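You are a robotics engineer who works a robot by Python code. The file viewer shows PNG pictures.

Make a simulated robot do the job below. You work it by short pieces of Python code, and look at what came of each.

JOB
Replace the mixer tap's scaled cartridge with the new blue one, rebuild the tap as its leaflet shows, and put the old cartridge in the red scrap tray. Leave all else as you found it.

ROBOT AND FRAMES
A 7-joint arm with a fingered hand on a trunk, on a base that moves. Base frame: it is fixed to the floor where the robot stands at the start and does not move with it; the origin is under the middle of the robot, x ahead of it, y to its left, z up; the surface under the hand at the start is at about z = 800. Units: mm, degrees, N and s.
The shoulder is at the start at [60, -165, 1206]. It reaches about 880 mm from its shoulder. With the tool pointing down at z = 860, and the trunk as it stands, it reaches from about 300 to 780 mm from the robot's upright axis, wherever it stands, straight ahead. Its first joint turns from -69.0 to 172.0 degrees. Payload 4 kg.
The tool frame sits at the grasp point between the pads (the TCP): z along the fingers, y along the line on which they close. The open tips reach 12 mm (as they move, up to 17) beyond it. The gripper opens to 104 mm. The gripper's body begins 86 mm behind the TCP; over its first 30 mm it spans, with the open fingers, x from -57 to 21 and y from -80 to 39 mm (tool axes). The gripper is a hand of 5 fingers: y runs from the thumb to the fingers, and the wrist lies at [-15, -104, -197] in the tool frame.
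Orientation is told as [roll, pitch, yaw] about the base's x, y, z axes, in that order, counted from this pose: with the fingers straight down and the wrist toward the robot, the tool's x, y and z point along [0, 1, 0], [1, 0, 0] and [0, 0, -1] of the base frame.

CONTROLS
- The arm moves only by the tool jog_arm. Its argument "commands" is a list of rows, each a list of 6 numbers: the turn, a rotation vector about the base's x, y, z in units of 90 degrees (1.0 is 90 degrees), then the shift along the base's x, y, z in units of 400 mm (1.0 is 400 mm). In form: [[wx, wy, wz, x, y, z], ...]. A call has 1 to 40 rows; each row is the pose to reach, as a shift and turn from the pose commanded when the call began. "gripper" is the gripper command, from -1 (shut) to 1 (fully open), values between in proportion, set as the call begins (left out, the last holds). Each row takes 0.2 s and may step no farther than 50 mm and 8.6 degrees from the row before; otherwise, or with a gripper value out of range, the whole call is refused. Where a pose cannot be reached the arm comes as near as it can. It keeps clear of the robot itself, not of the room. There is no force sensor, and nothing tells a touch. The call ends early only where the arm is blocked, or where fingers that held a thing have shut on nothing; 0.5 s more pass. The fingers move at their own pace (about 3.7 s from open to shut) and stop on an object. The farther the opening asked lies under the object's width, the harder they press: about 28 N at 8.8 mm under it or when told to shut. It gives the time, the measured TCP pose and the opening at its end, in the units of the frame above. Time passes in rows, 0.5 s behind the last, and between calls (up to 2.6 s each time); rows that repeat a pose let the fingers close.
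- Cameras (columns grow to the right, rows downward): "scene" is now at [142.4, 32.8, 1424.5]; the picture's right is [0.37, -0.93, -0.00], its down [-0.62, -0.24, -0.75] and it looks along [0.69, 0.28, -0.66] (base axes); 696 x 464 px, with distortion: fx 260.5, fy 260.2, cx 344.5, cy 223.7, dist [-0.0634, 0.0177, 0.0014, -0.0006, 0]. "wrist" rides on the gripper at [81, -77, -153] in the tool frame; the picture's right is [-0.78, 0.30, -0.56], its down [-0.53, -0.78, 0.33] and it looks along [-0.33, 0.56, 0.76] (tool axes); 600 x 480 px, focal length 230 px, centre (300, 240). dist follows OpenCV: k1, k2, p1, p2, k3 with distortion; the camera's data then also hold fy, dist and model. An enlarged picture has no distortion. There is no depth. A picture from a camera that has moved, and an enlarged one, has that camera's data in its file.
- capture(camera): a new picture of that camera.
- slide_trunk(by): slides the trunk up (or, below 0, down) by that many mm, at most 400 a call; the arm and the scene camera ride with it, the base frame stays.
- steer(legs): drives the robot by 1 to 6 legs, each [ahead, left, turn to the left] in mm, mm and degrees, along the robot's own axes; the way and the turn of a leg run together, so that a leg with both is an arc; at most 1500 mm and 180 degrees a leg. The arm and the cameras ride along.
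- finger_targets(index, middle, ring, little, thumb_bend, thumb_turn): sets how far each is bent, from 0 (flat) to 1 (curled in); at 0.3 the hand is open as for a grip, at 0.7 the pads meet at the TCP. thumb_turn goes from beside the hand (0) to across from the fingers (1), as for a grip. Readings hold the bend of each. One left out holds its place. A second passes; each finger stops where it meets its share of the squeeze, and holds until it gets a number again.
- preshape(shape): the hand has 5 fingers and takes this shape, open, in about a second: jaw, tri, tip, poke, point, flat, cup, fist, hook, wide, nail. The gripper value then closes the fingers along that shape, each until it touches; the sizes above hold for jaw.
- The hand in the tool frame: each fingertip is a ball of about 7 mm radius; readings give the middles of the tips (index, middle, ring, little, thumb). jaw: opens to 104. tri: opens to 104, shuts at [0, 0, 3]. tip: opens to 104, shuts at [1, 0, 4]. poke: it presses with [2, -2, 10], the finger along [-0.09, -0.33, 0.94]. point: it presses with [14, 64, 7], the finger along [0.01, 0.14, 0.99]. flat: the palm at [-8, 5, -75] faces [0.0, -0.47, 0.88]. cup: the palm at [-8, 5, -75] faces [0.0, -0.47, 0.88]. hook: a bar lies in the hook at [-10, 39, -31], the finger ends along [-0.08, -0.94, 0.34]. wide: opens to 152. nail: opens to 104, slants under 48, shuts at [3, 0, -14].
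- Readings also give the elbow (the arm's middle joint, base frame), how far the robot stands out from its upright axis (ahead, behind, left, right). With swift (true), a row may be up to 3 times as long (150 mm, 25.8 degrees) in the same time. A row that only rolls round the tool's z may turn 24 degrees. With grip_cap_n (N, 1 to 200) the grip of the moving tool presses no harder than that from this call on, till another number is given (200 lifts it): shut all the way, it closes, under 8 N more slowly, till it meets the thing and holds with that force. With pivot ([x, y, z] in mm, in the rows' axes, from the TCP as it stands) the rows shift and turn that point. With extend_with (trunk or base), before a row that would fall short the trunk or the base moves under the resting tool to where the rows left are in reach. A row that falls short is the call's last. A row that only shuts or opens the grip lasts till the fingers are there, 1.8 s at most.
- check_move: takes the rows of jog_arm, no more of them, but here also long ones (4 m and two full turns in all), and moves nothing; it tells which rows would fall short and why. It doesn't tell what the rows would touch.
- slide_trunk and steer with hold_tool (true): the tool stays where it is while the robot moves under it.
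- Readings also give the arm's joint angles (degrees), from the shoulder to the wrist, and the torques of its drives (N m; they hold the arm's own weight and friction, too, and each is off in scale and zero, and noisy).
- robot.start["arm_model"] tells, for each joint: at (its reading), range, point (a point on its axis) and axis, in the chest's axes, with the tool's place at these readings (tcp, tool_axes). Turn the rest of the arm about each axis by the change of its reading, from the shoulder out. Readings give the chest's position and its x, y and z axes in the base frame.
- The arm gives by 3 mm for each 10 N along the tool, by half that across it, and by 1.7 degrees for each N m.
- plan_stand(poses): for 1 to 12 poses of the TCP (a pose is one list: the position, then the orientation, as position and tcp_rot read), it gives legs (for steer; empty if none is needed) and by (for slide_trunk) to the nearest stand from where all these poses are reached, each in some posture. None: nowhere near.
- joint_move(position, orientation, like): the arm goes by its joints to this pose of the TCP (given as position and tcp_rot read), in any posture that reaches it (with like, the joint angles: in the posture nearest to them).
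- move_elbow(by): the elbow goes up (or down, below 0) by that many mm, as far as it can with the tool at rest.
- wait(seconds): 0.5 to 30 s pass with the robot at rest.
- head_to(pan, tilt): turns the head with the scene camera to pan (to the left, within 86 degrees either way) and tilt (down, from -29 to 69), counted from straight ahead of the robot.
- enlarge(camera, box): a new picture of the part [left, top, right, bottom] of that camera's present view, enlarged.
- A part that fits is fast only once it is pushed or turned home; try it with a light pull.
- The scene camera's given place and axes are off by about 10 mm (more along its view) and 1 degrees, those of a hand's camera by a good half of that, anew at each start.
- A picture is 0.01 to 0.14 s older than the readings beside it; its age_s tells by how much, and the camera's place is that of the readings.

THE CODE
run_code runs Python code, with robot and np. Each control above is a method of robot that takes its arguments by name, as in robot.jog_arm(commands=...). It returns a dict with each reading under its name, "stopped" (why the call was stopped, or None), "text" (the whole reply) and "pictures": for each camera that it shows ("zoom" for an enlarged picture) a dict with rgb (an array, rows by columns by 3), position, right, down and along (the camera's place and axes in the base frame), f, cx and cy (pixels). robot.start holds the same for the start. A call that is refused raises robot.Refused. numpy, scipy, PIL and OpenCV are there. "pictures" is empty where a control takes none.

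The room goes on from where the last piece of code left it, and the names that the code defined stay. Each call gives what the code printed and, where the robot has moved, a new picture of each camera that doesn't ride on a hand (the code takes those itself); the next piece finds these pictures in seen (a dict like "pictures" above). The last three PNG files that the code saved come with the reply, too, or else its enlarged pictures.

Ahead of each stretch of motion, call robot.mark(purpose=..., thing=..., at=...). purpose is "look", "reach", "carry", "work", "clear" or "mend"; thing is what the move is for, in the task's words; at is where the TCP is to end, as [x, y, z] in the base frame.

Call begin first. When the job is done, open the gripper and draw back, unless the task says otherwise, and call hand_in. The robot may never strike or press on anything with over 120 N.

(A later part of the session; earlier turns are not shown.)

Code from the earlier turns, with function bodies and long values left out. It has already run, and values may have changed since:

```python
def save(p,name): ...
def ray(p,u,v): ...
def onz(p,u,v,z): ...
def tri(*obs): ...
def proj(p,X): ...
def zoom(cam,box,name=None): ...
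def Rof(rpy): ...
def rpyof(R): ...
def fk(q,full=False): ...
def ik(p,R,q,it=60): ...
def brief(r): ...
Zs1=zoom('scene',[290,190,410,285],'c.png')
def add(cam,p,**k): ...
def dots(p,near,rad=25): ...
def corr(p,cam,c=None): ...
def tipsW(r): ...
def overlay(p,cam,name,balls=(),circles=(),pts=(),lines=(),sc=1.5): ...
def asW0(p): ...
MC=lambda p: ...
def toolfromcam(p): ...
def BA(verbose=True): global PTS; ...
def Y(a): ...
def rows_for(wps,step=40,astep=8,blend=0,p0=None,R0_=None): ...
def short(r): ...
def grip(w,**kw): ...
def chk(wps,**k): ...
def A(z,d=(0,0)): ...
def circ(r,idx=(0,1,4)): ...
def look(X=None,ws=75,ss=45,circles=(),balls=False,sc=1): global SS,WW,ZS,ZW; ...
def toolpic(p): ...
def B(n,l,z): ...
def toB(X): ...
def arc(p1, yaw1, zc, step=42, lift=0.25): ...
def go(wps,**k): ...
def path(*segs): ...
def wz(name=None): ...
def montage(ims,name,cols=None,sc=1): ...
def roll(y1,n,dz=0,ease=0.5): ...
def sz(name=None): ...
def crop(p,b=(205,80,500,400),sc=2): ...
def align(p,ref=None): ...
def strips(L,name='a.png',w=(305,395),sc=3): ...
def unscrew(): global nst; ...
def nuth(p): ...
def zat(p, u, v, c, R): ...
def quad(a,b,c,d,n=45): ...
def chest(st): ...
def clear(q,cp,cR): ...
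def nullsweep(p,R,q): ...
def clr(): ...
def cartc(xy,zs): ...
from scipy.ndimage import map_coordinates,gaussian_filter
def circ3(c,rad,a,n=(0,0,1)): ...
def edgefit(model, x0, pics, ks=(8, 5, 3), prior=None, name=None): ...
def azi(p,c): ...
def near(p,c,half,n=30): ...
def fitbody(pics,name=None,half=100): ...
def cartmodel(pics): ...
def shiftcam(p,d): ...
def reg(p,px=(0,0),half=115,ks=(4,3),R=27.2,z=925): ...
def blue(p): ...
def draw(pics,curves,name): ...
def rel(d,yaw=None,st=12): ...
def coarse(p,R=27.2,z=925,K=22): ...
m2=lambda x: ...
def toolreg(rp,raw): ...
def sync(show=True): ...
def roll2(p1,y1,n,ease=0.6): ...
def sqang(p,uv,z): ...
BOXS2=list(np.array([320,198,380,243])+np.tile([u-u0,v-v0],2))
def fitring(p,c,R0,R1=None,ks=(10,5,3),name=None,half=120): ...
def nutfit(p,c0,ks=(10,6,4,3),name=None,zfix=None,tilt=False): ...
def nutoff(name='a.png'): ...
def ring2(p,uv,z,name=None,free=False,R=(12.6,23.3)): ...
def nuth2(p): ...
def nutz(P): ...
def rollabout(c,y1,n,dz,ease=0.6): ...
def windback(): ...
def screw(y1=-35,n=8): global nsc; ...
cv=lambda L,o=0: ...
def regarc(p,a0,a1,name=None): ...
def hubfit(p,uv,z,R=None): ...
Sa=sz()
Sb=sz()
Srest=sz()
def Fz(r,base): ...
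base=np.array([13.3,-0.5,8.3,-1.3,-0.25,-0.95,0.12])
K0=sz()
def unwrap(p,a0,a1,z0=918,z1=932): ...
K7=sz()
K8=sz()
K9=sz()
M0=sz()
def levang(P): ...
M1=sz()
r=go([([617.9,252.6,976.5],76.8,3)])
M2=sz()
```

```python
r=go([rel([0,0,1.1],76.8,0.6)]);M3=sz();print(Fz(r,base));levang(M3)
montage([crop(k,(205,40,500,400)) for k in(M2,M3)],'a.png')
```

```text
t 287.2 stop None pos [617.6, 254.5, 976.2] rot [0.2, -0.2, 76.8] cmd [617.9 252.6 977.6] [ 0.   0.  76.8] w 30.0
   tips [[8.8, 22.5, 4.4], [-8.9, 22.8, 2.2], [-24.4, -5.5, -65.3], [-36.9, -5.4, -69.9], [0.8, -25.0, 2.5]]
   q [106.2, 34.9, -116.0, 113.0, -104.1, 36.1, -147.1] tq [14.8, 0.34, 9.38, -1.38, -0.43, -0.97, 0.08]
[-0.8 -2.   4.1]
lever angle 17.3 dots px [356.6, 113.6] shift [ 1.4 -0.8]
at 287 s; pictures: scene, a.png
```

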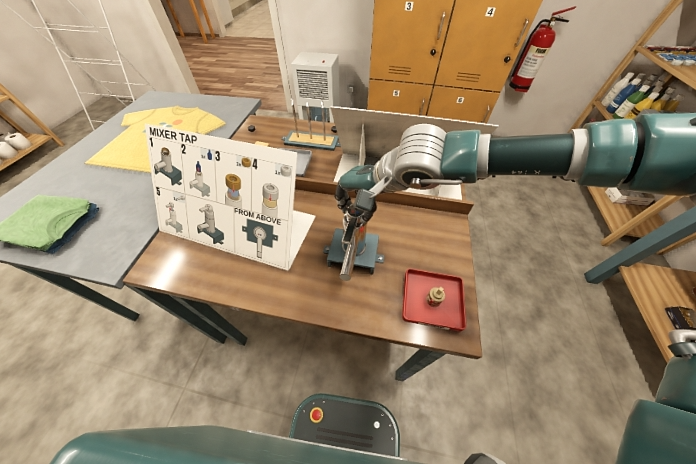

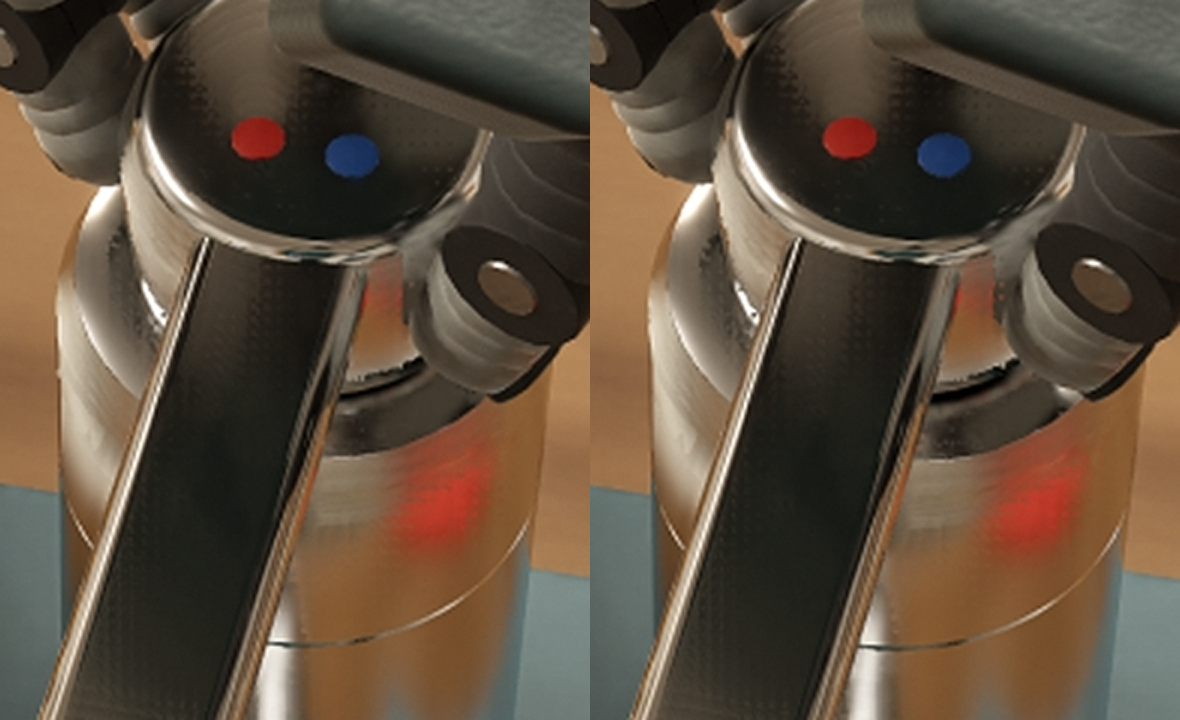

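```python
END=B(-90,-150,1090)
robot.mark(purpose='clear',thing='tap lever',at=END.tolist())
r=go([rel([0,0,-2.2],76.8)],w=66,hold=5,quiet=True)
r=go(path(('l',A(1020),76,22),('a',END,35,(1085,1090),(0.1,0.35))),w=104)
F=sz();levang(F)
u,v=np.array(BOXS2[:2])-[320,198];Zend=zoom('scene',[290+u,190+v,410+u,285+v]);montage([Zs1,Zend],'a.png')
zoom('scene',[130,100,500,370],'b.png');save(robot.capture(camera='wrist')['pictures']['wrist'],'w.png')
for P in(Zs1,Zend):
    p=corr(P,'s');g={k:tuple(proj(p,X)[0]) for k,X in(('red',[610.3,256.1,986]),('blue',[613.5,246.7,986]))};D=dots(P,g,12);print(np.mean([onz(p,*D[k],986) for k in D],0))
```

```text
t 291.6 stop None pos [581.0, 81.6, 1088.0] rot [0.0, 0.1, 35.1] cmd [ 581.4   81.9 1090. ] [ 0.  0. 35.] w 98.6
   tips [[8.6, 56.9, 2.8], [-9.0, 59.2, 3.2], [-24.9, -6.9, -56.7], [-36.7, -7.7, -62.1], [-0.4, -60.0, 2.4]]
   q [132.2, 60.1, -116.4, 143.6, -105.0, 67.9, -105.3] tq [8.99, -6.82, 6.86, -2.35, -0.95, -0.28, 0.13]
lever angle 16.5 dots px [356.2, 115.3] shift [-2.4 -1.1]
[611.9 251.4 986. ]
[611.5 251.4 986. ]
at 292 s; pictures: scene, a.png, b.png, w.png
```

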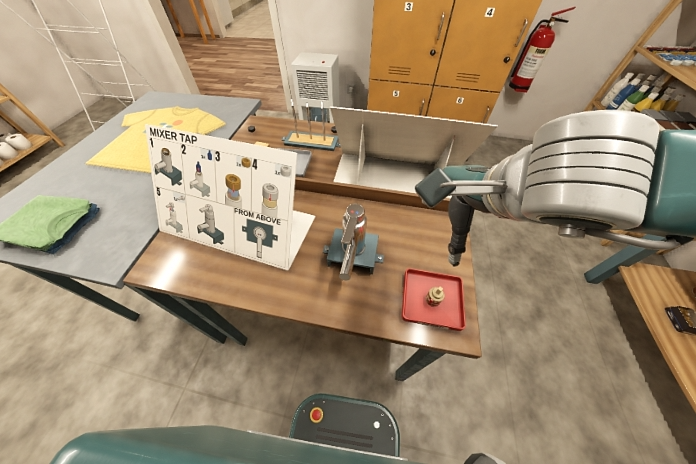

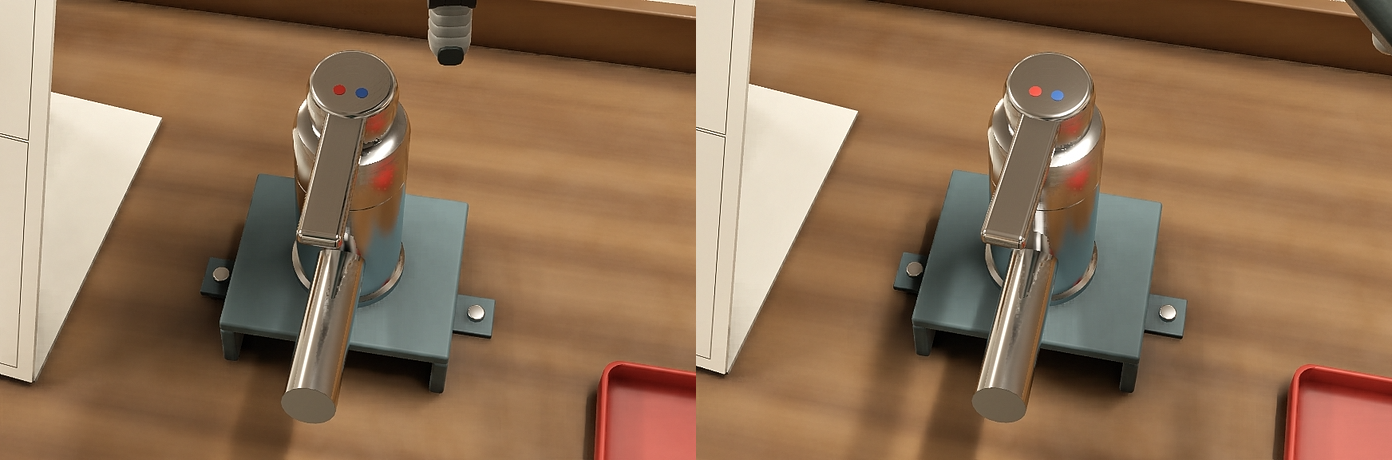

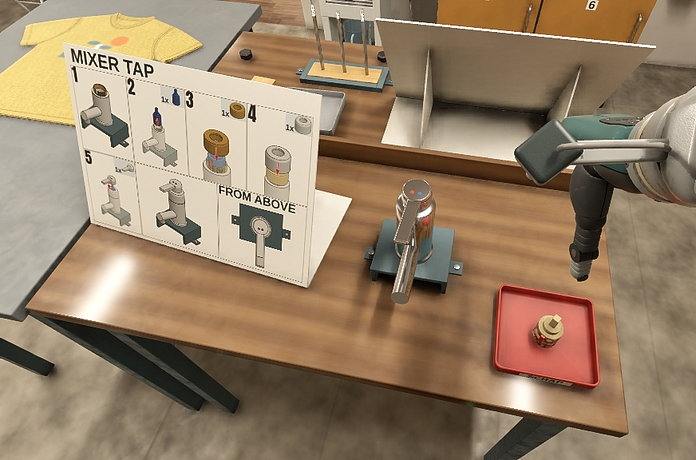

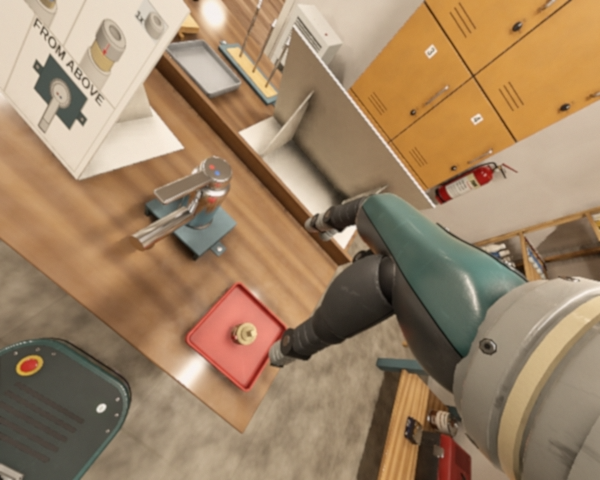

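Request:
hand_in()

```text
Handed in.
```

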